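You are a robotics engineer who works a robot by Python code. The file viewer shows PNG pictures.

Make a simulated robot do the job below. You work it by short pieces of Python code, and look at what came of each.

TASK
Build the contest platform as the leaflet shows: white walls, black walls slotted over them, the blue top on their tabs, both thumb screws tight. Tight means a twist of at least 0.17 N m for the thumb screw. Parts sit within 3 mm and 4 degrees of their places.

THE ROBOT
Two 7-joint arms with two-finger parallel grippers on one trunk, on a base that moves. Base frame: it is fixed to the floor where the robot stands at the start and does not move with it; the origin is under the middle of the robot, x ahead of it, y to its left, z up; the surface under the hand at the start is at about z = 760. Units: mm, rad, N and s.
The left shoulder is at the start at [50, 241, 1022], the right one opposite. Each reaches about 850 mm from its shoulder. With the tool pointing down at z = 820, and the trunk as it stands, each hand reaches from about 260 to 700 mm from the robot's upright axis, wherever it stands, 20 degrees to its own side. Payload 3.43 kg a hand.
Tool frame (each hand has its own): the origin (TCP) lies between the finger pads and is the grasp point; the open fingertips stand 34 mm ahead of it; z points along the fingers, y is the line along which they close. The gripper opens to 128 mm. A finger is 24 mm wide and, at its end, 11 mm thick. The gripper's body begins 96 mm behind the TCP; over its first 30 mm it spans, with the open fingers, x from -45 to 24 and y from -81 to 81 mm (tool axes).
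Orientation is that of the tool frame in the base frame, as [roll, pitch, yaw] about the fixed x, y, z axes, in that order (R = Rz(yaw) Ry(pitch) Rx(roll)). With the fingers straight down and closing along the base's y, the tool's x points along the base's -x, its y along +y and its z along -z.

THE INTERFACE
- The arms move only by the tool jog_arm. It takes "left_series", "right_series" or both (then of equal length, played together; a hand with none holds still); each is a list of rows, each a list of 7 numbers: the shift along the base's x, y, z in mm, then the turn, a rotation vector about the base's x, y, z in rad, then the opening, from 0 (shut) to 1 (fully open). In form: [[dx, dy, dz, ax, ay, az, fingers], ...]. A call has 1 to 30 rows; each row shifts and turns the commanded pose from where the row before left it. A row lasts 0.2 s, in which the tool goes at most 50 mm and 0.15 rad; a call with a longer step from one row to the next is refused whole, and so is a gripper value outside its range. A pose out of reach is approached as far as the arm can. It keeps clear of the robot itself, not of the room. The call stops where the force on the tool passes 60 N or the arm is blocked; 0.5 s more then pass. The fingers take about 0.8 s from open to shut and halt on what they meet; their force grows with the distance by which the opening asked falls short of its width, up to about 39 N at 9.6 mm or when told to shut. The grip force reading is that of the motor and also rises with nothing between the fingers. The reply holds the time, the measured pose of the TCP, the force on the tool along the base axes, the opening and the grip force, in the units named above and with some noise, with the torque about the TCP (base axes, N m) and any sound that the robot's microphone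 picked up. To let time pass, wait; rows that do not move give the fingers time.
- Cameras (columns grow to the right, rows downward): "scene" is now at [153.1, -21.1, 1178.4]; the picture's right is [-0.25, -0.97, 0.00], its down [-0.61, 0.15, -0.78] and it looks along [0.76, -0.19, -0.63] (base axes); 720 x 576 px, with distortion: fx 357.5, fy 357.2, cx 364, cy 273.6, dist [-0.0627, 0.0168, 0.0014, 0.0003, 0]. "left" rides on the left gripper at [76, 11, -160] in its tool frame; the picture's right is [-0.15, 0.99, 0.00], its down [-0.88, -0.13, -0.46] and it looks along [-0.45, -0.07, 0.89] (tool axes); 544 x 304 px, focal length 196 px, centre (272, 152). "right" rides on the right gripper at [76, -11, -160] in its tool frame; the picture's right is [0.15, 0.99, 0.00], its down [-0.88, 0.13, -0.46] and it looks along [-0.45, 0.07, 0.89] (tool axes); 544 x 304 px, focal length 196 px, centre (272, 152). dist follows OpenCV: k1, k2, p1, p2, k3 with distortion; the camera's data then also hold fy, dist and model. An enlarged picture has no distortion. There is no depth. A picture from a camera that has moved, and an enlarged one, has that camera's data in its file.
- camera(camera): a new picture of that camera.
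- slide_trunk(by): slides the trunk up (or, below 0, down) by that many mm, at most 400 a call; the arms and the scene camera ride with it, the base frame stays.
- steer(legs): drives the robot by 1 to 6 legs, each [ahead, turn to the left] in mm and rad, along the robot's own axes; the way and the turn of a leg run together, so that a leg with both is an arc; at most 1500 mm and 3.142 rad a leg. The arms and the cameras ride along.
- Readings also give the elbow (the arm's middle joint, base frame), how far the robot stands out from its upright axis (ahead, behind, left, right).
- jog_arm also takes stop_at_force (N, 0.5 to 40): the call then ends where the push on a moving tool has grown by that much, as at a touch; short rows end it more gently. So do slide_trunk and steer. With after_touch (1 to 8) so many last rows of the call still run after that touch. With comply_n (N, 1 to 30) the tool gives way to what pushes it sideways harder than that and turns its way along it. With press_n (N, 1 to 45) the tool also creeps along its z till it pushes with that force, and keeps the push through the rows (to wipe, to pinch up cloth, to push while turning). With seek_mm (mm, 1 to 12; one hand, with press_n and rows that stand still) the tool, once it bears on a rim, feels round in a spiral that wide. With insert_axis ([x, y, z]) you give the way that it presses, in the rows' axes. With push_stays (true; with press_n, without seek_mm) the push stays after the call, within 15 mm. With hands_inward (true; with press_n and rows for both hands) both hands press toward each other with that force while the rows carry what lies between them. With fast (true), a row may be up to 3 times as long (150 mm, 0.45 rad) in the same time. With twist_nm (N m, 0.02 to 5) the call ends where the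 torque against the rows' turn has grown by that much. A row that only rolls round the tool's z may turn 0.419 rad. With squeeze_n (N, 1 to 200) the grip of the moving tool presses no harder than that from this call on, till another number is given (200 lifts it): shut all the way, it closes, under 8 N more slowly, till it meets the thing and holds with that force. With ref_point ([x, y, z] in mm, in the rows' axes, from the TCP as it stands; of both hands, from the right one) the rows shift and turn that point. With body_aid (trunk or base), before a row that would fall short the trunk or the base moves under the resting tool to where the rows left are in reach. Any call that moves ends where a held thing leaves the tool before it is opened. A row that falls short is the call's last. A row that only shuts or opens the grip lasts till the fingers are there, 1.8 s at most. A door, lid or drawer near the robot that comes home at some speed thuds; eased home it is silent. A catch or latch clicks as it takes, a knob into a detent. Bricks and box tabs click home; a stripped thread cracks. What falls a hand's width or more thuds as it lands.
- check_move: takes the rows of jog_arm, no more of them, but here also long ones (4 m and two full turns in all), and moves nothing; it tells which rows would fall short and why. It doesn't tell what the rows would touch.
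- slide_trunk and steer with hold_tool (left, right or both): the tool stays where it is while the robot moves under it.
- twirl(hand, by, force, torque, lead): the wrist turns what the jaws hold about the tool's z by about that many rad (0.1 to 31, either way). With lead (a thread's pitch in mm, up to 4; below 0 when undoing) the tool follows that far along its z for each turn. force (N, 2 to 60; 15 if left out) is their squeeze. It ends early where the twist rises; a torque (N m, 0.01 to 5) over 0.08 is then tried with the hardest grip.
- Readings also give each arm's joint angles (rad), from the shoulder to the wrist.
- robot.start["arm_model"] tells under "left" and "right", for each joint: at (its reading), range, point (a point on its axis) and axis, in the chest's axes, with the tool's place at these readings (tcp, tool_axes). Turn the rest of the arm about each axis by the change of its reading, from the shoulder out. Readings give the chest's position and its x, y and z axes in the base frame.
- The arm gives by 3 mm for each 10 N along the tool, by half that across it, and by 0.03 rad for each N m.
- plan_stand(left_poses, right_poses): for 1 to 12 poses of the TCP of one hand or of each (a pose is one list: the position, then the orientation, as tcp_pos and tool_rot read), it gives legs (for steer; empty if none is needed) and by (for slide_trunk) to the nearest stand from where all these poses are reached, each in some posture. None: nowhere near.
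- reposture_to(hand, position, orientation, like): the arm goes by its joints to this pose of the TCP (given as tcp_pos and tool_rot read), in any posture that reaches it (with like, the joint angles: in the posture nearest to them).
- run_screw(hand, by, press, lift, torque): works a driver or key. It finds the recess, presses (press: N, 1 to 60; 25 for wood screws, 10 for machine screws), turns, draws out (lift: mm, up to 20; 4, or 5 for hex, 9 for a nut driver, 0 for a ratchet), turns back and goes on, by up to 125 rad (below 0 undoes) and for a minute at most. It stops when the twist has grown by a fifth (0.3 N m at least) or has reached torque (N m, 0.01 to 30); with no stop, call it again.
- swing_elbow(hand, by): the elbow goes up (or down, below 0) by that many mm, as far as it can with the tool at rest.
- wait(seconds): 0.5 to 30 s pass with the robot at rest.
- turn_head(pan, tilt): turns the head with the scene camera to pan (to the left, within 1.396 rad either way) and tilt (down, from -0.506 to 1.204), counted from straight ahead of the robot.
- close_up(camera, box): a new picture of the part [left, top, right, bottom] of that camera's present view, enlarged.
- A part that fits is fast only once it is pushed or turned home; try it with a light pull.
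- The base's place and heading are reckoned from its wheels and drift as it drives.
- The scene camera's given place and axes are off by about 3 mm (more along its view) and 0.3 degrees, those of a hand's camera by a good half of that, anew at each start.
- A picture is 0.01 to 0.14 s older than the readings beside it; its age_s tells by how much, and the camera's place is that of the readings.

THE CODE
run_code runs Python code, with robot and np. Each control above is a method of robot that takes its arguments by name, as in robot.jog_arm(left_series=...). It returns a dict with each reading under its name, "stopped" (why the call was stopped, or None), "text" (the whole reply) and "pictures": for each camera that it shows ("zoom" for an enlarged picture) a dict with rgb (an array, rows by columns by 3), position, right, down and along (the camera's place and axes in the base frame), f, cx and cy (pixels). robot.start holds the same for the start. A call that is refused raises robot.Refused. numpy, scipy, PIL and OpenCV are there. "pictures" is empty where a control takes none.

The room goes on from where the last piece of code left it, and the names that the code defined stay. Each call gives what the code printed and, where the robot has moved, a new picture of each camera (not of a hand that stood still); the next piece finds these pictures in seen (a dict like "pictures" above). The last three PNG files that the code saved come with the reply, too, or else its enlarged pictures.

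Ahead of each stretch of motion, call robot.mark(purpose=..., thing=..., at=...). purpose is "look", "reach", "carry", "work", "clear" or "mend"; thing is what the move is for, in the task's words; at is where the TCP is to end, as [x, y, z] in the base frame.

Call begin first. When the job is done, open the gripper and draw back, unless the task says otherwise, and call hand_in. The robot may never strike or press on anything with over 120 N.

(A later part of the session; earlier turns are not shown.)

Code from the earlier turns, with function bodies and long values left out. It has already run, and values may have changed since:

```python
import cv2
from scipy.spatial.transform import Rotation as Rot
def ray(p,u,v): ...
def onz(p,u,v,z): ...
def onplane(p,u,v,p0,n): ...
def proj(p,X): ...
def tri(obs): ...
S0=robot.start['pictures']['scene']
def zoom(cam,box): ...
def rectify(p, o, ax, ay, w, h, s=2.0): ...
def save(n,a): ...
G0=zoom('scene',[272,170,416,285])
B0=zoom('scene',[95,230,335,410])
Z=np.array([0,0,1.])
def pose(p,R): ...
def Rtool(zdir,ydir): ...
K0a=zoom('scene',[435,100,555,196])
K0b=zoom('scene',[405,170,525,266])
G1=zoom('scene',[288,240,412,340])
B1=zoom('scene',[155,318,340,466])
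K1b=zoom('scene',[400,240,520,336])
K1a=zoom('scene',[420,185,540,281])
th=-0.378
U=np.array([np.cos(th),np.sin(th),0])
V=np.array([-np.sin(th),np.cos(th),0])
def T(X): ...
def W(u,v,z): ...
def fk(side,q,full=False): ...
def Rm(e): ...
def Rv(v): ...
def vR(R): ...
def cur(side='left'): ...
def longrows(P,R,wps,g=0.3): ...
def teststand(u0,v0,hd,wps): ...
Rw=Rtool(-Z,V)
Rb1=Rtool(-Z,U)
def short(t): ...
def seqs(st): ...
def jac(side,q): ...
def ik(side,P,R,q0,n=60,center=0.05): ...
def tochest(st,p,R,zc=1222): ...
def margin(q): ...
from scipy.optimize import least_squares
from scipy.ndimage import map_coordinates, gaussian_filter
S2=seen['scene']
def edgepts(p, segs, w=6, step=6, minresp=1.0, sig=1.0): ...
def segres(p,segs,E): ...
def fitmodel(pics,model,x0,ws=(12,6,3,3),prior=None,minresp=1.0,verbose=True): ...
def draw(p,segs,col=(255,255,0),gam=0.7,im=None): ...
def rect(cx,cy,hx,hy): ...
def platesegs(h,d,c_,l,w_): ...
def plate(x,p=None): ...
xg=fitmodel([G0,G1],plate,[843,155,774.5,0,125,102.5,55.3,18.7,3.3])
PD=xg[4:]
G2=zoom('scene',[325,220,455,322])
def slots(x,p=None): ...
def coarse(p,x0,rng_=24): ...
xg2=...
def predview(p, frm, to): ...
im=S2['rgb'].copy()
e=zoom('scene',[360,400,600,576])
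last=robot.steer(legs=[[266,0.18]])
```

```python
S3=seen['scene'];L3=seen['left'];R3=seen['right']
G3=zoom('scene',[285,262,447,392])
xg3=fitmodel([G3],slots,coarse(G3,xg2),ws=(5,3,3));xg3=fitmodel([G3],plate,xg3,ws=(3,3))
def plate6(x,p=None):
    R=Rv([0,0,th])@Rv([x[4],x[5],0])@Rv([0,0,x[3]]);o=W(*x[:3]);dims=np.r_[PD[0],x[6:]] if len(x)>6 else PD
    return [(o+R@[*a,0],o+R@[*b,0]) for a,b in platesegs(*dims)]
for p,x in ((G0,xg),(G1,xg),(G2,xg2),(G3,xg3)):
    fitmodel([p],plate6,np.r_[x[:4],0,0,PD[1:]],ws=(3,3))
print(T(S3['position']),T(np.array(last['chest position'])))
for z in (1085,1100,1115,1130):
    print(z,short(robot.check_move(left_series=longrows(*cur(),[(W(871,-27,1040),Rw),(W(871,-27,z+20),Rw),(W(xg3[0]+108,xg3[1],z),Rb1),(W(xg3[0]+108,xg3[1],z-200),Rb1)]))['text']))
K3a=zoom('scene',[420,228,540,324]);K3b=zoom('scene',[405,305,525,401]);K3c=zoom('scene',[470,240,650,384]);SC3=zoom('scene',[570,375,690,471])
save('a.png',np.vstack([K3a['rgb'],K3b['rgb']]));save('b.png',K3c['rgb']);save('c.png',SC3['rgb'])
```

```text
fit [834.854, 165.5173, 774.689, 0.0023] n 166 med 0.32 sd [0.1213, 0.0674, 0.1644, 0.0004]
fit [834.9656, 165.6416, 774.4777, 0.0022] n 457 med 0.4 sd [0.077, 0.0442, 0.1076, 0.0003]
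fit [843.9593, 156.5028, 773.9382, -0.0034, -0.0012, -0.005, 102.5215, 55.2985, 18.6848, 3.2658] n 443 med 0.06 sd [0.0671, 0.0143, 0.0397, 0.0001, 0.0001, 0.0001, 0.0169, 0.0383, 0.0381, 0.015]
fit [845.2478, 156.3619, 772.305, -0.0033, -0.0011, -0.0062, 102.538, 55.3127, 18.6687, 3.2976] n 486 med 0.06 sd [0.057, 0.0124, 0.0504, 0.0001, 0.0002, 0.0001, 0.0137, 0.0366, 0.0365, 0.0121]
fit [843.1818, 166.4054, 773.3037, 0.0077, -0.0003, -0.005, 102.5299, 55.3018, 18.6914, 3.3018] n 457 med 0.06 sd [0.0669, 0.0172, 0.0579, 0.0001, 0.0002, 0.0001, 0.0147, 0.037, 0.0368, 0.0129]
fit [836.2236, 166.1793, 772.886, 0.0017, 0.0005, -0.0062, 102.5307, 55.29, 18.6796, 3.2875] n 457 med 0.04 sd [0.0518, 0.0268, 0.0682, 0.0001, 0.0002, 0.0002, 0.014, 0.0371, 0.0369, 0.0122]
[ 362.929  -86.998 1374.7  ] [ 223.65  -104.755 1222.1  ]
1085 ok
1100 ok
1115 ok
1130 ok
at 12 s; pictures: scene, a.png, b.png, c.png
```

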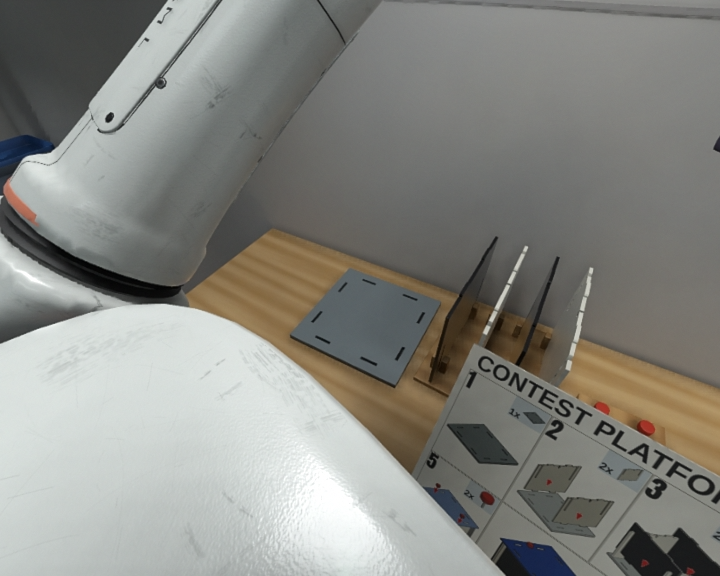

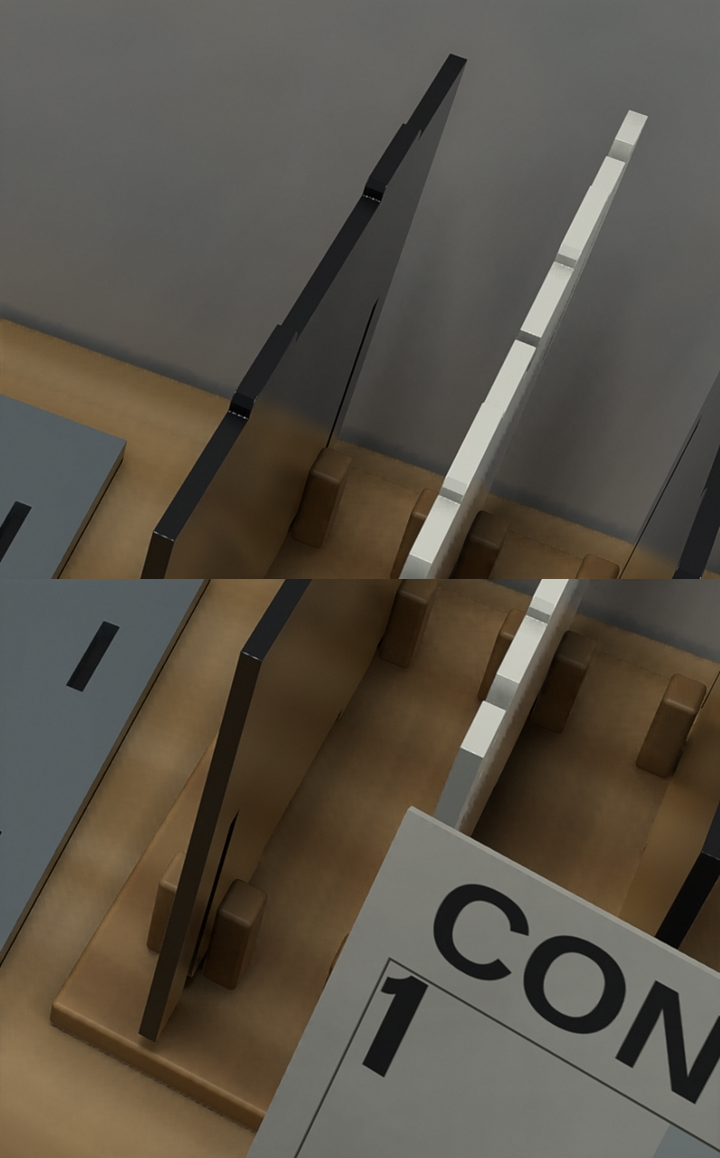

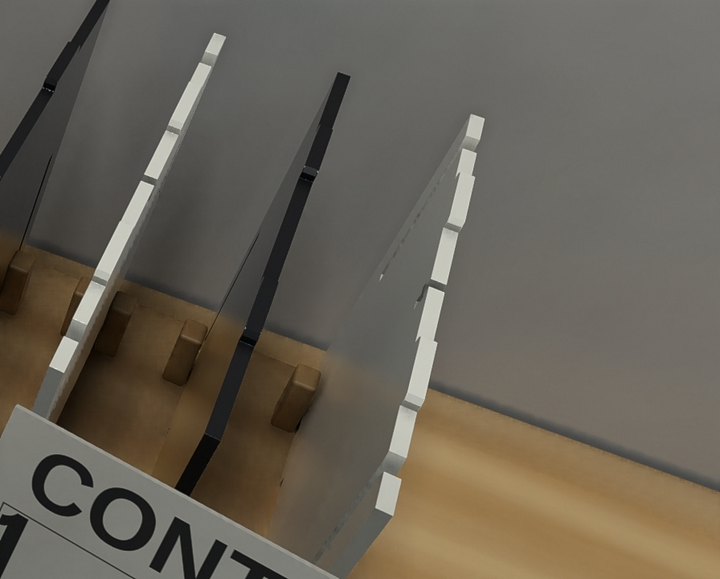

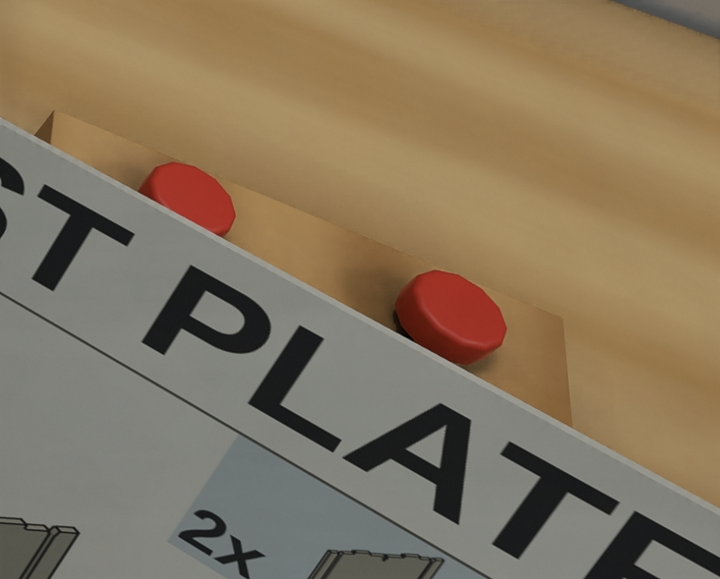

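```python
PD=np.array([125.614,102.53,55.3,18.68,3.29])*125/125.614
def pose6(x): return W(*x[:3]),Rv([0,0,th])@Rv([x[4],x[5],0])@Rv([0,0,x[3]])
x6={}
for n,p,x in (('0',G0,xg),('1',G1,xg),('2',G2,xg2),('3',G3,xg3)):
    x=fitmodel([p],slots,coarse(p,x,8),ws=(6,3),verbose=False)
    x6[n]=fitmodel([p],plate6,np.r_[x[:4],0,0],ws=(3,3))
def camR(p): 
    A=np.stack([p['right'],p['down'],p['along']],1);u_,s_,v_=np.linalg.svd(A);return u_@v_
cs=[camR(p).T@(-(U*x6[n][4]+V*x6[n][5])) for n,p in (('0',G0),('1',G1),('2',G2),('3',G3))]
print(np.array(cs)*1000)
CAL={'scene':(np.mean(cs,0),np.zeros(3)),'left':(np.zeros(3),np.zeros(3)),'right':(np.zeros(3),np.zeros(3))}
def cal(p,cam='scene'):
    q=dict(p);raw=p.get('raw',(camR(p),np.array(p['position'],float)));q['raw']=raw
    A=raw[0]@Rv(CAL[cam][0]);q['right'],q['down'],q['along']=A.T;q['position']=raw[1]+raw[0]@CAL[cam][1];return q
def moved(p,R,t):
    q=dict(p);q['position']=R@p['position']+t
    for k in('right','down','along'):q[k]=R@p[k]
    return q
def findplate(p,x0,rng_=10,six=True,verbose=True):
    x=fitmodel([p],slots,coarse(p,x0,rng_),ws=(6,3),verbose=False)
    return fitmodel([p],plate6,np.r_[x[:4],0,0],ws=(3,3),verbose=verbose)
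for n,p in (('0',G0),('1',G1),('2',G2),('3',G3)): XG=findplate(cal(p),x6[n]-[3,0,4,0,0,0])
XG[4:]=0
def reg(p,xp):
    o,R=pose6(xp);o2,R2_=pose6(XG);D=R2_@R.T;return moved(p,D,o2-D@o)
Kv=[reg(K0a,x6['0']),reg(K1a,x6['1']),reg(K3a,x6['3']),reg(K3c,x6['3']),reg(K3b,x6['3']),reg(K0b,x6['0']),reg(K1b,x6['1'])]
P_={}
for n,obs in dict(b1f=[(0,94,88),(1,114,67.5),(2,458.5,56.5)],b1n=[(0,89.5,321.5),(1,91.5,396.5),(2,163.5,535)],w1f=[(0,251.5,95.5),(1,252,78.5),(2,639,113.5)],w1n=[(0,298,336.5),(1,265.5,416.5),(4,473,174.5)],b2f=[(0,412,103.5),(1,393,91.5),(3,344,74.5)],w2f=[(0,577,111.5),(1,535,102.5),(3,478,116.5)],b1bot=[(5,170,445.5),(6,139,449.5),(4,147,458)]).items():
    X,e=tri([(Kv[i],u,v) for i,u,v in obs]);P_[n]=X;print(n,T(X),np.array(e))
zt=np.mean([P_[k][2] for k in('b1n','w1n','b1f','w1f')])
P_['b2n']=onz(Kv[3],212,436,zt);P_['w2n']=onz(Kv[3],385,513,zt)
for k in('b1','w1','b2','w2'):
    d=T(P_[k+'f']-P_[k+'n']);print(k,T((P_[k+'f']+P_[k+'n'])/2),np.linalg.norm(d),np.arctan2(d[1],d[0]))
fz=zoom('left',[300,90,480,210]);save('a.png',fz['rgb'])
save('b.png',rectify(S0,[440.4,9.8+120,1122.5+110],[0,-1,0],[0,0,-1],240,160,3))
```

```text
fit [840.5653, 155.921, 775.9134, -0.0034, -0.0012, -0.005] n 443 med 0.06 sd [0.0619, 0.0132, 0.0364, 0.0001, 0.0001, 0.0001]
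fit [841.842, 155.7752, 775.2765, -0.0033, -0.0011, -0.0062] n 486 med 0.06 sd [0.0529, 0.0117, 0.0467, 0.0001, 0.0002, 0.0001]
fit [839.7477, 165.5617, 776.2409, 0.0077, -0.0003, -0.005] n 457 med 0.06 sd [0.0624, 0.016, 0.0538, 0.0001, 0.0002, 0.0001]
fit [833.9099, 164.9417, 775.8277, 0.0017, 0.0005, -0.0062] n 457 med 0.04 sd [0.0497, 0.0255, 0.0655, 0.0001, 0.0002, 0.0002]
[[-4.833 -1.165  1.449]
 [-6.028 -1.215  1.51 ]
 [-4.634 -1.319  1.502]
 [-5.632 -1.687  1.92 ]]
fit [838.3512, 156.528, 772.283, -0.0034, 0.0002, 0.0005] n 443 med 0.06 sd [0.0617, 0.0133, 0.0368, 0.0001, 0.0001, 0.0001]
fit [838.4303, 156.6692, 771.6743, -0.0032, 0.0003, -0.0007] n 486 med 0.06 sd [0.0526, 0.0117, 0.0469, 0.0001, 0.0002, 0.0001]
fit [836.3711, 165.6487, 772.3001, 0.0077, -0.0001, 0.0006] n 457 med 0.06 sd [0.0621, 0.016, 0.0542, 0.0001, 0.0002, 0.0001]
fit [830.5293, 164.4464, 773.0329, 0.0016, -0.0003, -0.0005] n 457 med 0.04 sd [0.0493, 0.0254, 0.0658, 0.0001, 0.0002, 0.0002]
b1f [987.525 -36.166 965.73 ] [0.276 0.449 0.3  ]
b1n [738.082 -21.358 966.189] [0.69  1.039 0.805]
w1f [984.215 -94.3   965.844] [0.491 0.681 0.663]
w1n [734.656 -79.418 965.732] [0.833 0.8   1.273]
b2f [ 979.778 -152.073  966.088] [0.916 1.158 0.381]
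w2f [ 977.144 -210.101  965.981] [0.348 0.639 0.48 ]
b1bot [737.801 -16.375 781.838] [0.308 0.559 0.285]
b1 [862.804 -28.762 965.96 ] 249.882194587695 -0.05929466561520093
w1 [859.435 -86.859 965.788] 250.00271277459274 -0.059565092659000805
b2 [ 855.571 -144.517  965.981] 248.87464649180592 -0.0607594898627824
w2 [ 852.117 -202.815  965.927] 250.47711845620785 -0.058203086215639945
at 12 s; pictures: a.png, b.png
```

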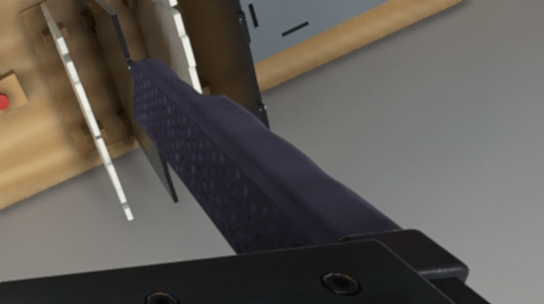

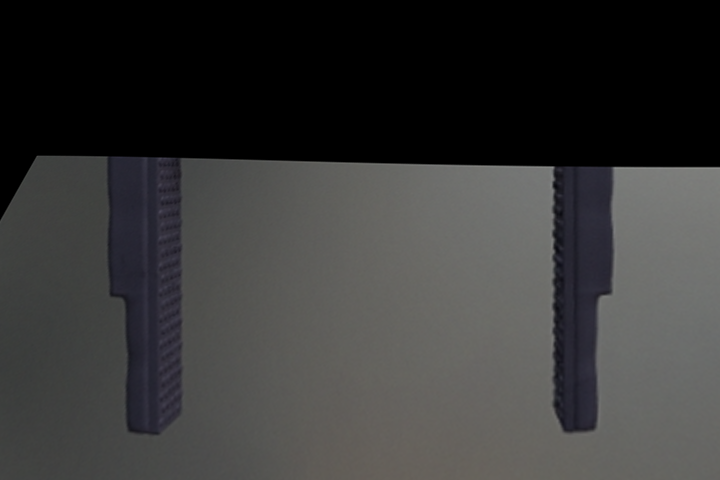

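```python
from scipy.spatial.transform import Slerp
from scipy.ndimage import gaussian_filter1d
GRIP={'left':1.0,'right':1.0}
def plan(wps,g=None,v=40.,acc=14.,rnd=12.,side='left',gspan=(0,.7),start=None):
    P,R=start or cur(side);Ps=[P];Rs=[R]
    for p,r_ in wps: Ps.append(np.array(p,float));Rs.append(Rs[-1] if r_ is None else r_)
    s=np.r_[0,np.cumsum([max(np.linalg.norm(Ps[i+1]-Ps[i]),340*np.linalg.norm(vR(Rs[i+1]@Rs[i].T)),1e-3) for i in range(len(wps))])]
    L=s[-1];n=1
    prof=lambda n:np.minimum(v,acc*np.minimum(np.arange(n)+.6,n-np.arange(n)-.4))
    while prof(n).sum()<L:n+=1
    ss=np.r_[0,np.cumsum(prof(n))];ss*=L/ss[-1];ss[-1]=L
    N=max(8,int(L));sf=np.linspace(0,L,N);Pf=np.stack([np.interp(sf,s,np.array(Ps)[:,k]) for k in range(3)],1)
    if rnd and len(wps)>1:
        ext=np.vstack([2*Pf[0]-Pf[:0:-1],Pf,2*Pf[-1]-Pf[-2::-1]]);Pf=gaussian_filter1d(ext,rnd,axis=0)[N-1:2*N-1]
    Pq=np.stack([np.interp(ss,sf,Pf[:,k]) for k in range(3)],1);Rq=Slerp(s,Rot.from_matrix(np.array(Rs)))(np.clip(ss,0,L)).as_matrix()
    g0=GRIP[side];g=g0 if g is None else g
    gs=np.interp(ss/L,gspan,[g0,g])
    return [[*map(float,Pq[i+1]-Pq[i]),*map(float,vR(Rq[i+1]@Rq[i].T)),float(gs[i+1])] for i in range(n)]
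def show(side='left'):
    P,R=cur(side)
    extra=[l for l in last['text'].split('\n') if not l.startswith(('left_','right_','time_s','trunk travel','robot x','stands out','chest','head pan','stops so'))]
    print('t',last['time_s'],'T',T(P).round(1),'rot',T(vR(R@Rw.T)).round(4).tolist(),'F',T(np.array(last[side+'_contact_force'])).round(1),'M',T(np.array(last[side+'_ft_torque'])).round(2),'w',last[side+'_gripper_width'],last[side+'_finger_force'],'q',last[side+'_joint angles'],'elb',T(np.array(last[side+'_elbow'])).round(),'chest',last['chest position'],extra)
def jog(rows,side='left',quiet=False,**kw):
    global last
    for i in range(0,len(rows),30):
        last=robot.jog_arm(**{side+'_series':rows[i:i+30]},**kw);GRIP[side]=rows[i:i+30][-1][6]
        if last['stopped']:break
    if not quiet: show(side)
    return last
def row(d=(0,0,0),a=(0,0,0),g=None,side='left'):
    return [*map(float,d),*map(float,a),float(GRIP[side] if g is None else g)]
def mark(p,t,at): robot.mark(purpose=p,thing=t,at=[float(x) for x in at])
Rrack=Rv([0,0,-0.0595])@Rv(U*0.027)   # wall attitude in rack relative to table frame
CT={k:(P_[k+'f']+P_[k+'n'])/2 for k in('b1','w1','b2','w2')}
up=Rrack@Z;print(T(up))
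Rg=Rrack@Rw
rows=plan([(CT['w1']+up*130,Rg),(CT['w1']+up*50,Rg)],g=0.22,rnd=25)
print(len(rows),robot.check_move(left_series=rows)['text'])
mark('reach','white wall',CT['w1']-up*55)
jog(rows)
```

```text
[-0.002 -0.027  1.   ]
14 every row is in reach
t 14.8 T [ 858.9  -87.7 1013.9] rot [0.0258, 0.0052, -0.0647] F [ 0.4  0.6 -1. ] M [-0.01 -0.   -0.01] w 28.3 0.1 q [1.806, 0.489, -1.939, 1.093, 1.861, -1.468, 0.841] elb [ 659.  128. 1280.] chest [170.5, -179.8, 1222.2] ["left joints allow a turn about the tool's z of: [3.84, -2.269]"]
at 15 s; pictures: scene, left
```

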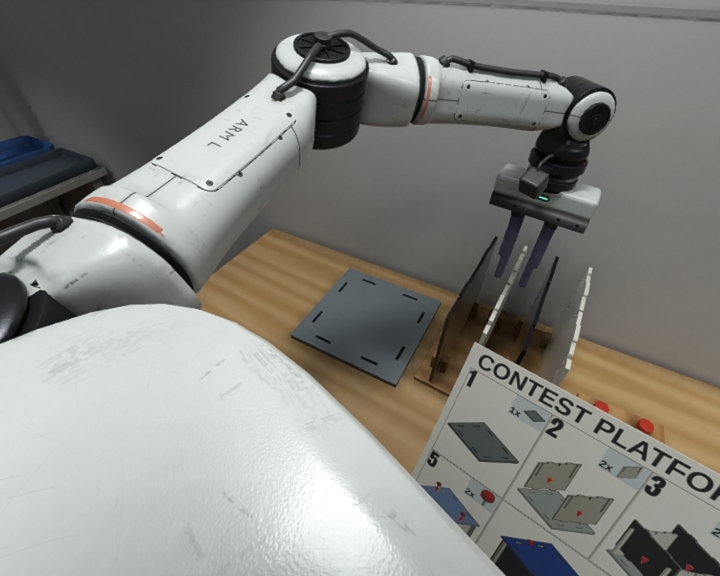

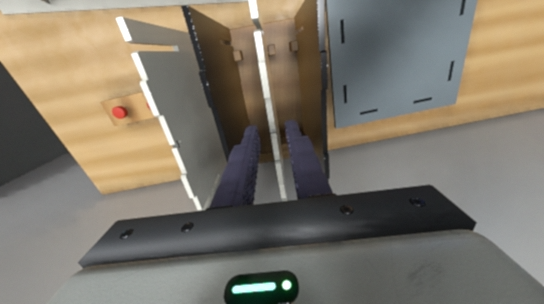

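```python
def boxat(cam,X,w,p=None):
    p=p or robot.camera(camera=cam)['pictures'][cam];H,Wd=p['rgb'].shape[:2];h=w*H/Wd
    u,v=proj(p,X)[0];u=np.clip(u,w/2,Wd-w/2);v=np.clip(v,h/2,H-h/2);return [u-w/2,v-h/2,u+w/2,v+h/2]
def zat(cam,X,w): return cal(zoom(cam,boxat(cam,X,w,seen.get(cam) if SEENOK else None)),cam)
SEENOK=False
def fingers(P,R,w):
    s=[]
    for sg in(1,-1):
        y=sg*w/2
        for a,b in [((12,y,34),(-12,y,34)),((12,y,34),(12,y,-40)),((-12,y,34),(-12,y,-40)),((12,y,34),(12,y+sg*11,34))]: s.append((P+R@a,P+R@b))
    return s
def walltop(o,R,t=2.9): return [(o+R@[*a,0],o+R@[*b,0]) for a,b in rect(0,0,125,t)]
P,R=cur()
a=zat('scene',P-Z*30,120);b=zat('left',P-Z*34,150);L4=robot.camera(camera='left')['pictures']['left']
save('a.png',draw(a,fingers(P,R,28.3)+walltop(CT['w1'],Rrack)))
save('b.png',cv2.resize(draw(b,fingers(P,R,28.3)+walltop(CT['w1'],Rrack)),None,fx=2,fy=2))
L4g=zat('left',W(850,150,773),260)
save('c.png',cv2.resize(draw(L4g,plate6(XG)),None,fx=2,fy=2))
```

```text
at 15 s; pictures: a.png, b.png, c.png
```

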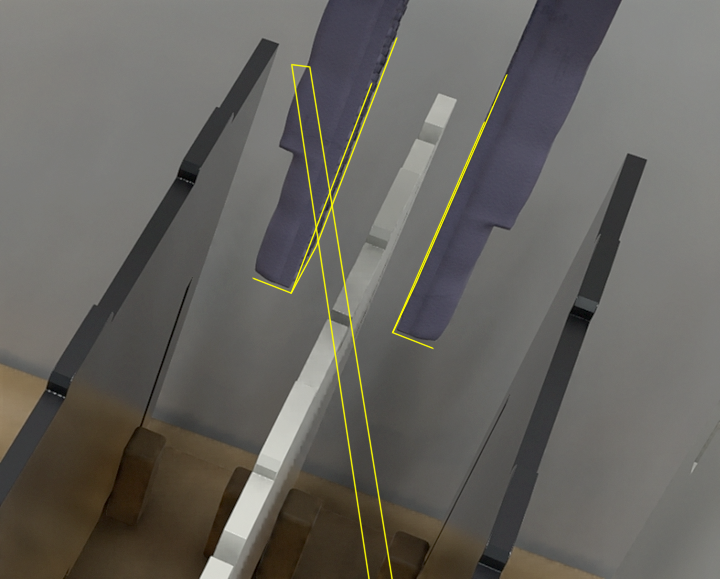

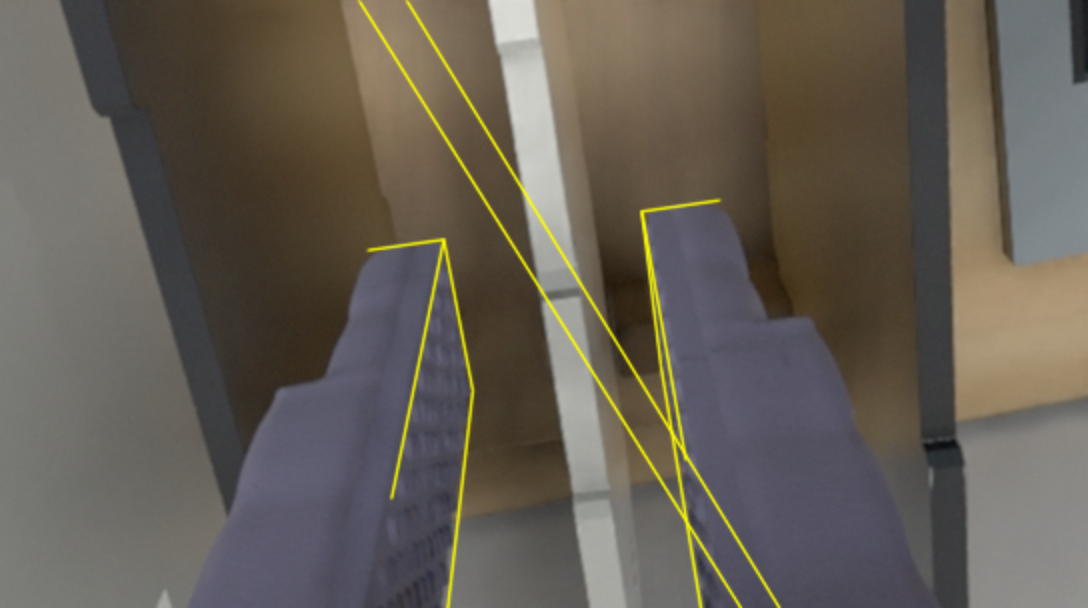

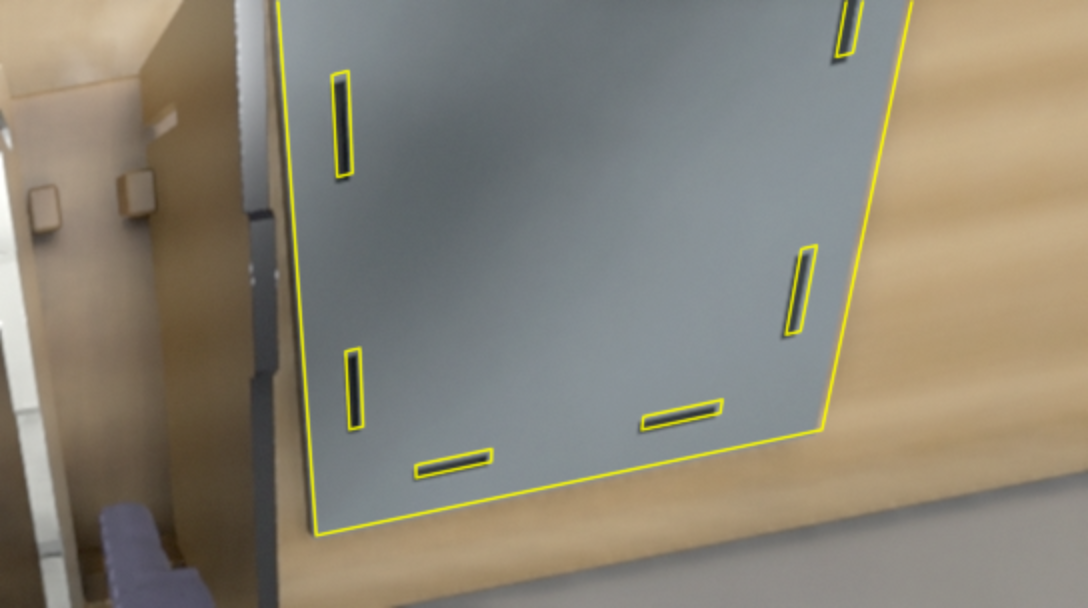

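```python
RT=Rv([0,0,th])
def topmodel(x,p=None):
    R=RT@Rv([0,0,x[1]]);return walltop(CT[KEY]+V*x[0],R)[::2]
KEY='w1'
for p in (a,b): fitmodel([p],topmodel,[0,-0.0595],ws=(5,3))
rows=plan([(CT['w1']-up*55,Rg)],v=25)
jog(rows+[row()])
jog([row(g=0.0)]+[row(g=0.0)]*3)
```

```text
fit [0.8556, -0.0569] n 160 med 0.45 sd [0.0178, 0.0003]
fit [0.5222, -0.0624] n 99 med 0.46 sd [0.0254, 0.0009]
t 16.5 T [858.  -87.4 911.2] rot [0.0255, -0.0057, -0.0535] F [-0.1 -0.   0.3] M [0.01 0.   0.  ] w 28.3 0.1 q [1.637, 0.475, -1.986, 1.079, 1.794, -1.279, 0.862] elb [ 664.  122. 1234.] chest [170.5, -179.8, 1222.2] ["left joints allow a turn about the tool's z of: [3.84, -2.094]"]
t 18.1 T [858.6 -84.  912.9] rot [0.0325, -0.005, -0.0585] F [1.  2.8 0.4] M [ 0.27  0.01 -0.09] w 5.7 39.2 q [1.639, 0.475, -1.99, 1.079, 1.791, -1.285, 0.862] elb [ 667.  123. 1233.] chest [170.7, -179.6, 1222.2] ["left joints allow a turn about the tool's z of: [3.84, -2.094]"]
at 18 s; pictures: scene, left
```

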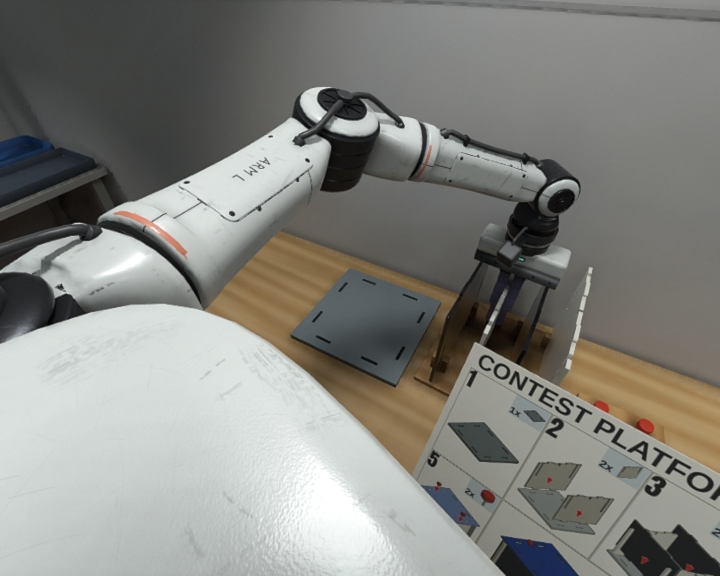

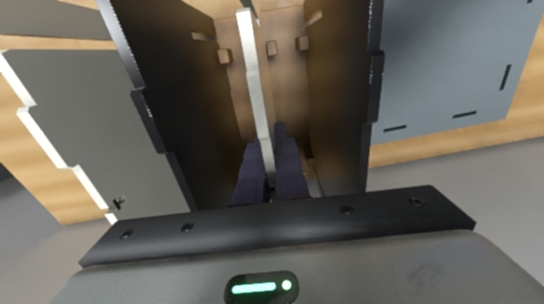

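```python
CMD={'left':(CT['w1']-up*55+W(0.4,-0.5,1.9),Rv(W(0.001,-0.006,0.005))@Rg)}
_jog=jog
def jog(rows,side='left',quiet=False,**kw):
    P,R=CMD[side]
    _jog(rows,side,True,**kw)
    for r_ in rows: P=P+r_[:3];R=Rv(r_[3:6])@R
    if last['stopped'] or any(k in kw for k in('press_n','comply_n')): P,R=cur(side)
    CMD[side]=(P,R)
    if not quiet:
        show(side);p,r_=cur(side);print('   meas-cmd',T(p-P).round(1),T(vR(r_@R.T)).round(4).tolist())
    return last
def go(wps,check=False,**kw):
    side=kw.get('side','left')
    jk={k:kw.pop(k) for k in list(kw) if k in('stop_at_force','squeeze_n','comply_n','quiet')}
    rows=plan(wps,start=CMD[side],**kw)
    if check:
        t=robot.check_move(**{side+'_series':rows[:30]})['text']
        if 'every row' not in t: raise Exception(t)
    return jog(rows,side,**jk)
og,Rgb=pose6(XG)
def GP(a,b,h): return og+Rgb@[a,b,h]
D=PD[1]
P0,R0_=CMD['left']
Rp=Rv(Z*XG[3])@Rv(V*-0.004)@Rw
mark('carry','white wall',GP(0,D,130))
go([(P0+V*1.5+up*15,R0_),(P0+V*1.5+up*70,R0_),(P0+up*235,Rp),(W(850,5,1145),Rp),(GP(0,D,230),Rp),(GP(0,D,154),Rp)],check=True,v=35,acc=8,rnd=10)
last=robot.wait(seconds=0.5);show()
```

```text
t 24.0 T [829.9 267.5 923.4] rot [0.0016, -0.0, -0.0026] F [-0.1  0.6 -3. ] M [ 0.03 -0.01 -0.05] w 5.7 38.7 q [1.792, 1.312, -2.066, 1.33, 1.693, -1.311, 0.344] elb [ 548.  346. 1233.] chest [171.5, -178.1, 1221.3] ["left joints allow a turn about the tool's z of: [3.316, -2.618]"]
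   meas-cmd [-0.5  1.  -3.6] [0.0016, 0.004, -0.0042]
t 24.5 T [830.  267.4 923.5] rot [0.0016, -0.0, -0.0046] F [-0.8 -0.5 -3.1] M [-0.    0.01  0.04] w 5.7 38.9 q [1.792, 1.312, -2.066, 1.33, 1.695, -1.312, 0.344] elb [ 548.  346. 1233.] chest [171.5, -178.1, 1221.3] []
at 25 s; pictures: scene, left
```

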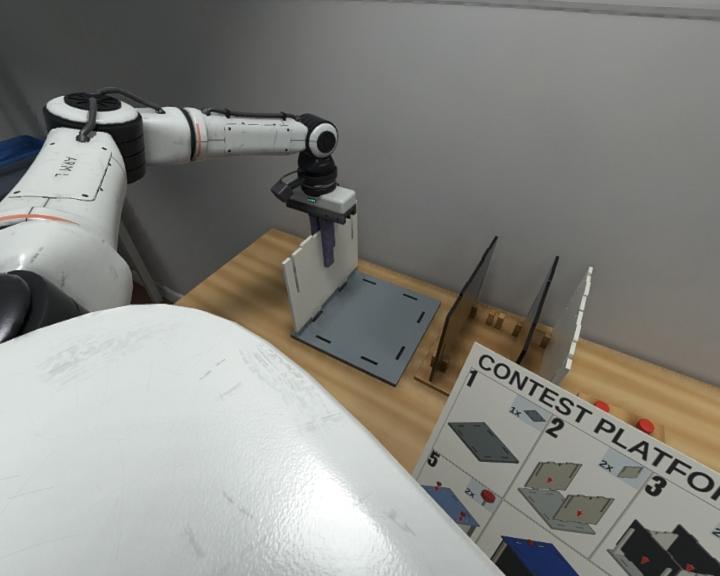

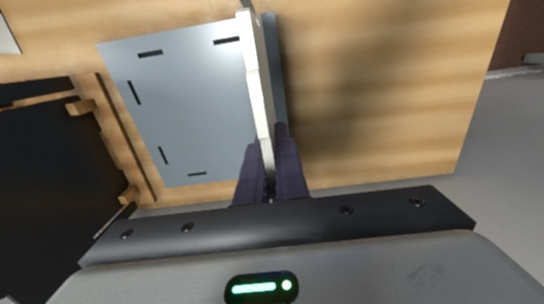

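```python
A1=zat('scene',GP(0,D-30,20),120);A2=zat('scene',GP(0,D,100),190);A3=zat('scene',GP(0,0,0),170);A4=zat('left',GP(-55,D,0),130)
save('a.png',A1['rgb']);save('b.png',rectify(A2,GP(-145,D-2.9,225),U,-Z,290,240,3.5));save('c.png',cv2.resize(A4['rgb'],None,fx=2,fy=2))
```

```text
at 25 s; pictures: a.png, b.png, c.png
```

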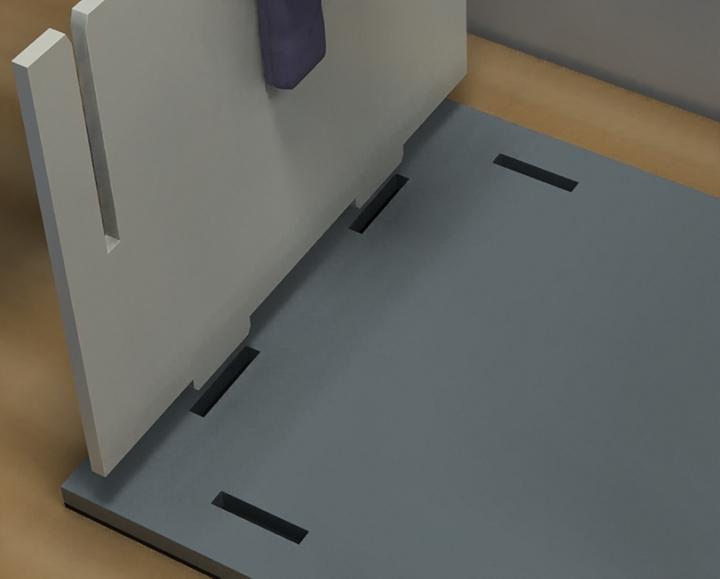

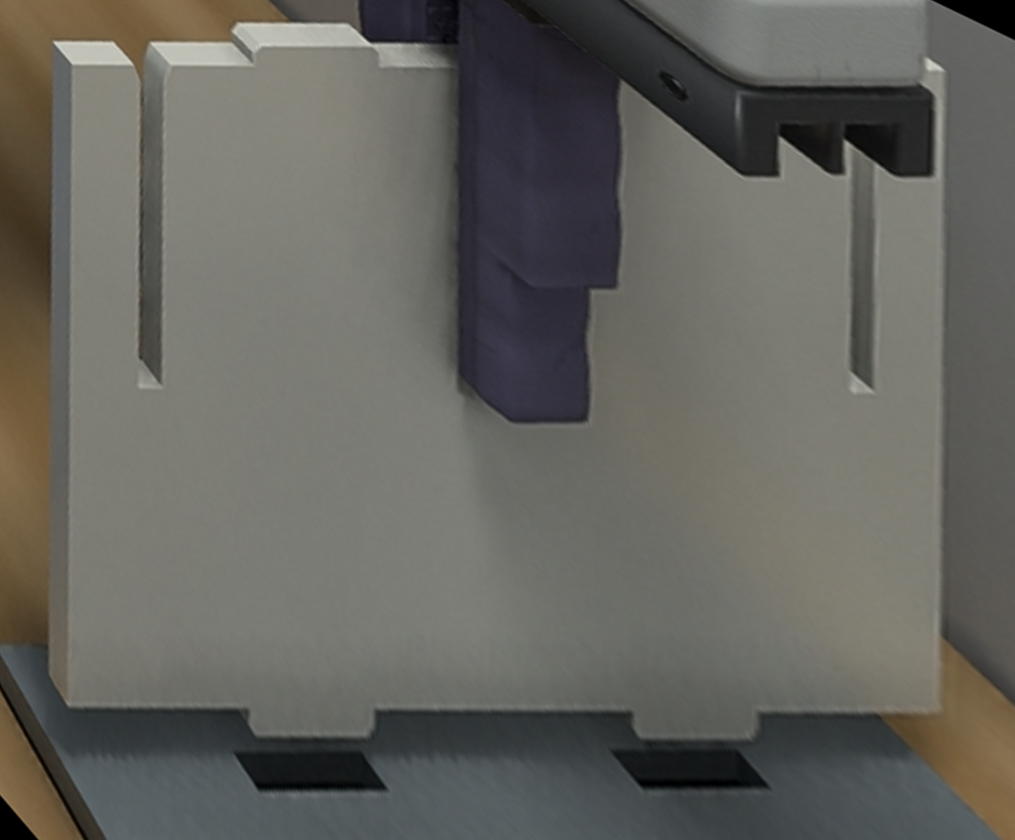

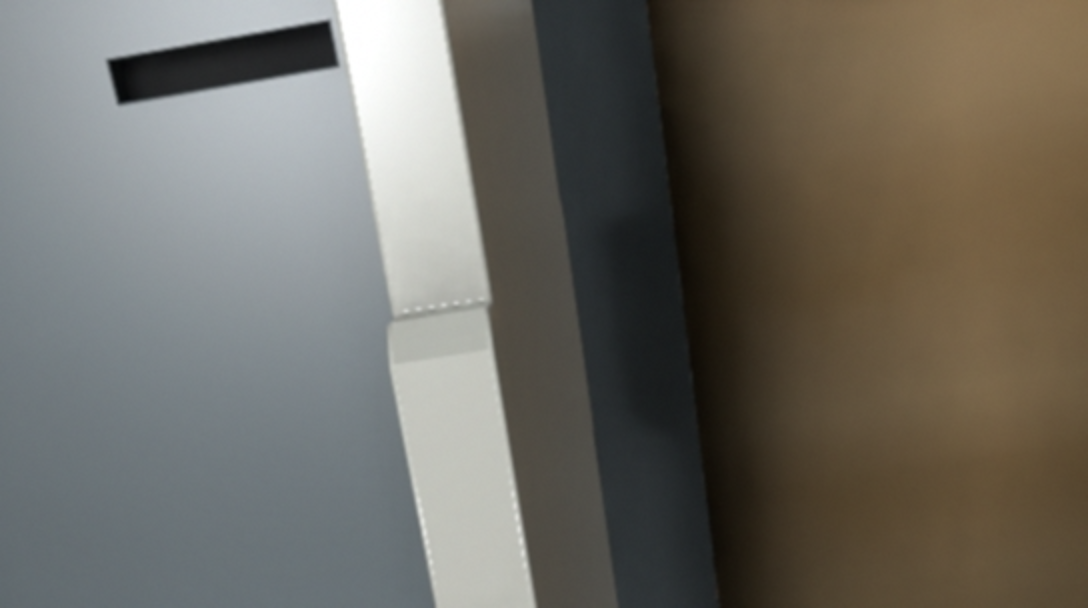

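```python
WH=184.2;WT=5.75
def outline(kind):
    c_=PD[2];l=18.1;s=3.3;H=WH
    def tab(c0,h0,dh,sg): return [(c0-sg*l,h0),(c0-sg*l,h0+dh*.55),(c0-sg*(l-2),h0+dh),(c0+sg*(l-2),h0+dh),(c0+sg*l,h0+dh*.55),(c0+sg*l,h0)]
    def slot(c0,h0,dr,sg): return [(c0-sg*(s+2),h0),(c0-sg*s,h0+dr*4),(c0-sg*s,h0+dr*92.6),(c0+sg*s,h0+dr*92.6),(c0+sg*s,h0+dr*4),(c0+sg*(s+2),h0)]
    o=[(-125,0)]+(slot(-D,0,1,1) if kind=='b' else [])+tab(-c_,0,-8,1)+tab(c_,0,-8,1)+(slot(D,0,1,1) if kind=='b' else [])+[(125,0),(125,H)]
    o+=(slot(D,H,-1,-1) if kind=='w' else [])+tab(c_,H,5.2,-1)+tab(-c_,H,5.2,-1)+(slot(-D,H,-1,-1) if kind=='w' else [])+[(-125,H)]
    return o
def wallsegs(kind):
    o=outline(kind);s=[];t=WT/2
    for i in range(len(o)):
        a,b=o[i],o[(i+1)%len(o)]
        for y in(t,-t): s.append(((a[0],y,a[1]),(b[0],y,b[1])))
        if abs(a[0])==125: s.append(((a[0],t,a[1]),(a[0],-t,a[1])))
    return split(s)
def split(s,L=20):
    out=[]
    for a,b in s:
        a=np.array(a,float);b=np.array(b,float);n=max(1,int(round(np.linalg.norm(b-a)/L)))
        out+=[(a+(b-a)*k/n,a+(b-a)*(k+1)/n) for k in range(n)]
    return np.array(out)
def wallboxes(kind,o,R):
    t=WT/2;H=WH;c_=PD[2];b=[((-125,-t,0),(-D-3.3,t,H)),((D+3.3,-t,0),(125,t,H)),((-D+3.3,-t,0),(D-3.3,t,H))]
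    b.append(((-124,-t,0),(124,t,H-92.6)) if kind=='w' else ((-124,-t,92.6),(124,t,H)))
    for s in(1,-1): b.append(((s*c_-17,-t,-8),(s*c_+17,t,H+5.2)))
    return [(o,R,np.array(x),np.array(y)) for x,y in b]
def handboxes(P,R,w=6,cam='scene'):
    b=[((-16,w/2-.5,-96),(16,w/2+21,38)),((-16,-w/2-21,-96),(16,-w/2+.5,38)),((-50,-86,-160),(30,86,-91)),((-50,-50,-300),(45,50,-150))]
    if cam=='scene': b.append(((20,-25,-210),(105,45,-135)))
    return [(P,R,np.array(x),np.array(y)) for x,y in b]
def vis(p,X,boxes):
    ok=np.ones(len(X),bool)
    for o,R,lo,hi in boxes:
        a=(p['position']-o)@R;d=(X-o)@R-a;d[np.abs(d)<1e-9]=1e-9
        t1=(lo+.03-a)/d;t2=(hi-.03-a)/d;tn=np.minimum(t1,t2).max(1);tf=np.maximum(t1,t2).min(1)
        ok&=~((tn<tf)&(tf>0)&(tn<1))
    return ok
def visegs(p,S,boxes):
    m=vis(p,S[:,0]*.9+S[:,1]*.1,boxes)&vis(p,S[:,0]*.1+S[:,1]*.9,boxes)&vis(p,S.mean(1),boxes)
    q=proj(p,S.mean(1));H,Wd=p['rgb'].shape[:2]
    return m&(q[:,0]>0)&(q[:,0]<Wd)&(q[:,1]>0)&(q[:,1]<H)&((S.mean(1)-p['position'])@p['along']>30)
def place(S,o,R): return o+S@R.T
PLS=split([((*a,0),(*b,0)) for a,b in platesegs(*PD)],40)
def fitobj(pics,S,o,R,boxes,ws=(6,3,2),sig=(5,5,5,.02,.02,.02),minresp=1.0,verbose=True,selfb=None):
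    # pose change of a rigid thing, in table axes about its origin
    x=np.zeros(6)
    ps=lambda x:(o+W(*x[:3]),Rv(W(*x[3:]))@R)
    for k,w in enumerate(ws):
        M={id(p):visegs(p,place(S,*ps(x)),(boxes(p) if callable(boxes) else boxes)+(selfb(*ps(x)) if selfb else [])) for p in pics}
        pp=[p for p in pics if M[id(p)].any()]
        x=fitmodel(pp,lambda x,p:place(S[M[id(p)]],*ps(x)),x,ws=(w,),prior=lambda x:x/np.array(sig),minresp=minresp,verbose=verbose and k==len(ws)-1)
    return ps(x)
def samepose(ps):
    for p in ps[1:]:
        for k in('position','right','down','along'):p[k]=ps[0][k]
    return ps
def register(ps,boxes,ws=(7,3,2),sig=(3,3,3,.01,.01,.01),use=None):
    ps=samepose(ps);u_=ps if use is None else [ps[i] for i in use]
    o,R=fitobj(u_,PLS[24:],og,Rgb,boxes,ws=ws[:1],sig=(3,3,.3,.001,.001,.003),verbose=False)
    o,R=fitobj(u_,PLS,o,R,boxes,ws=ws[1:],sig=sig,verbose=False)
    print('  reg',T(o-og).round(2),T(vR(R@Rgb.T)).round(4).tolist())
    Dm=Rgb@R.T;return [moved(p,Dm,og-Dm@o) for p in ps]
def rel(o,R,a,b,yaw=0): return (Rgb.T@(o-GP(a,b,0))).round(2),(Rgb.T@vR(R@(Rgb@Rv(Z*yaw)).T)).round(4).tolist()
def overlay(p,items,boxes,s=1):
    im=None
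    if s!=1:
        p=dict(p);p['rgb']=cv2.resize(p['rgb'],None,fx=s,fy=s,interpolation=cv2.INTER_CUBIC);p['f']*=s;p['cx']=(p['cx']+.5)*s-.5;p['cy']=(p['cy']+.5)*s-.5
        if 'fy' in p:p['fy']*=s
    for S,col in items:
        im=draw(p,S[visegs(p,S,boxes)],col,im=im)
    return im
A5=zat('left',GP(-20,40,0),330)
for p in(A1,A2,A3):p['cam']='scene'
for p in(A4,A5):p['cam']='left'
P,R=cur()
ow,Rwl=GP(-1,D+1.5,19.5),Rv(V*0.005)@Rgb
hb=lambda p:handboxes(P,R,6,p['cam'])
sc=register([A3,A1,A2],hb(A1)+wallboxes('w',ow,Rwl))
ow,Rwl=fitobj(sc[1:],wallsegs('w'),ow,Rwl,hb,selfb=lambda o,R:wallboxes('w',o,R));print(rel(ow,Rwl,0,D))
lc=register([A5,A4],hb(A5)+wallboxes('w',ow,Rwl),ws=(4,2,2),use=[0])
o2,R2_=fitobj(lc,wallsegs('w'),ow,Rwl,hb,ws=(4,3,3),sig=(1,3,.1,.02,.0005,.02),selfb=lambda o,R:wallboxes('w',o,R));print(rel(o2,R2_,0,D))
it=[(place(PLS,og,Rgb),(0,255,0)),(place(wallsegs('w'),ow,Rwl),(255,255,0))]
save('a.png',overlay(sc[1],it,hb(A1)+wallboxes('w',ow,Rwl),1.5));save('b.png',overlay(lc[1],it,hb(A4)+wallboxes('w',ow,Rwl),2));save('c.png',overlay(lc[0],it,hb(A4)+wallboxes('w',ow,Rwl),2))
```

```text
reg [ 2.43  0.21 -0.54] [0.0003, 0.0009, 0.0021]
fit [-0.6305, -0.6644, 1.1281, -0.0014, 0.0011, -0.0039] n 513 med 0.12 sd [0.0911, 0.0732, 0.1233, 0.0002, 0.0002, 0.0001]
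(array([-1.63,  0.84, 20.63]), [-0.0013, 0.0061, -0.0039])
  reg [ 2.08 -0.14 -0.23] [-0.0019, 0.001, -0.0]
fit [0.255, 1.2233, 0.0087, 0.0043, 0.0, -0.0003] n 226 med 0.17 sd [0.1353, 0.0213, 0.025, 0.0001, 0.0001, 0.0003]
(array([-1.37,  2.06, 20.64]), [0.003, 0.0061, -0.0042])
at 25 s; pictures: a.png, b.png, c.png
```

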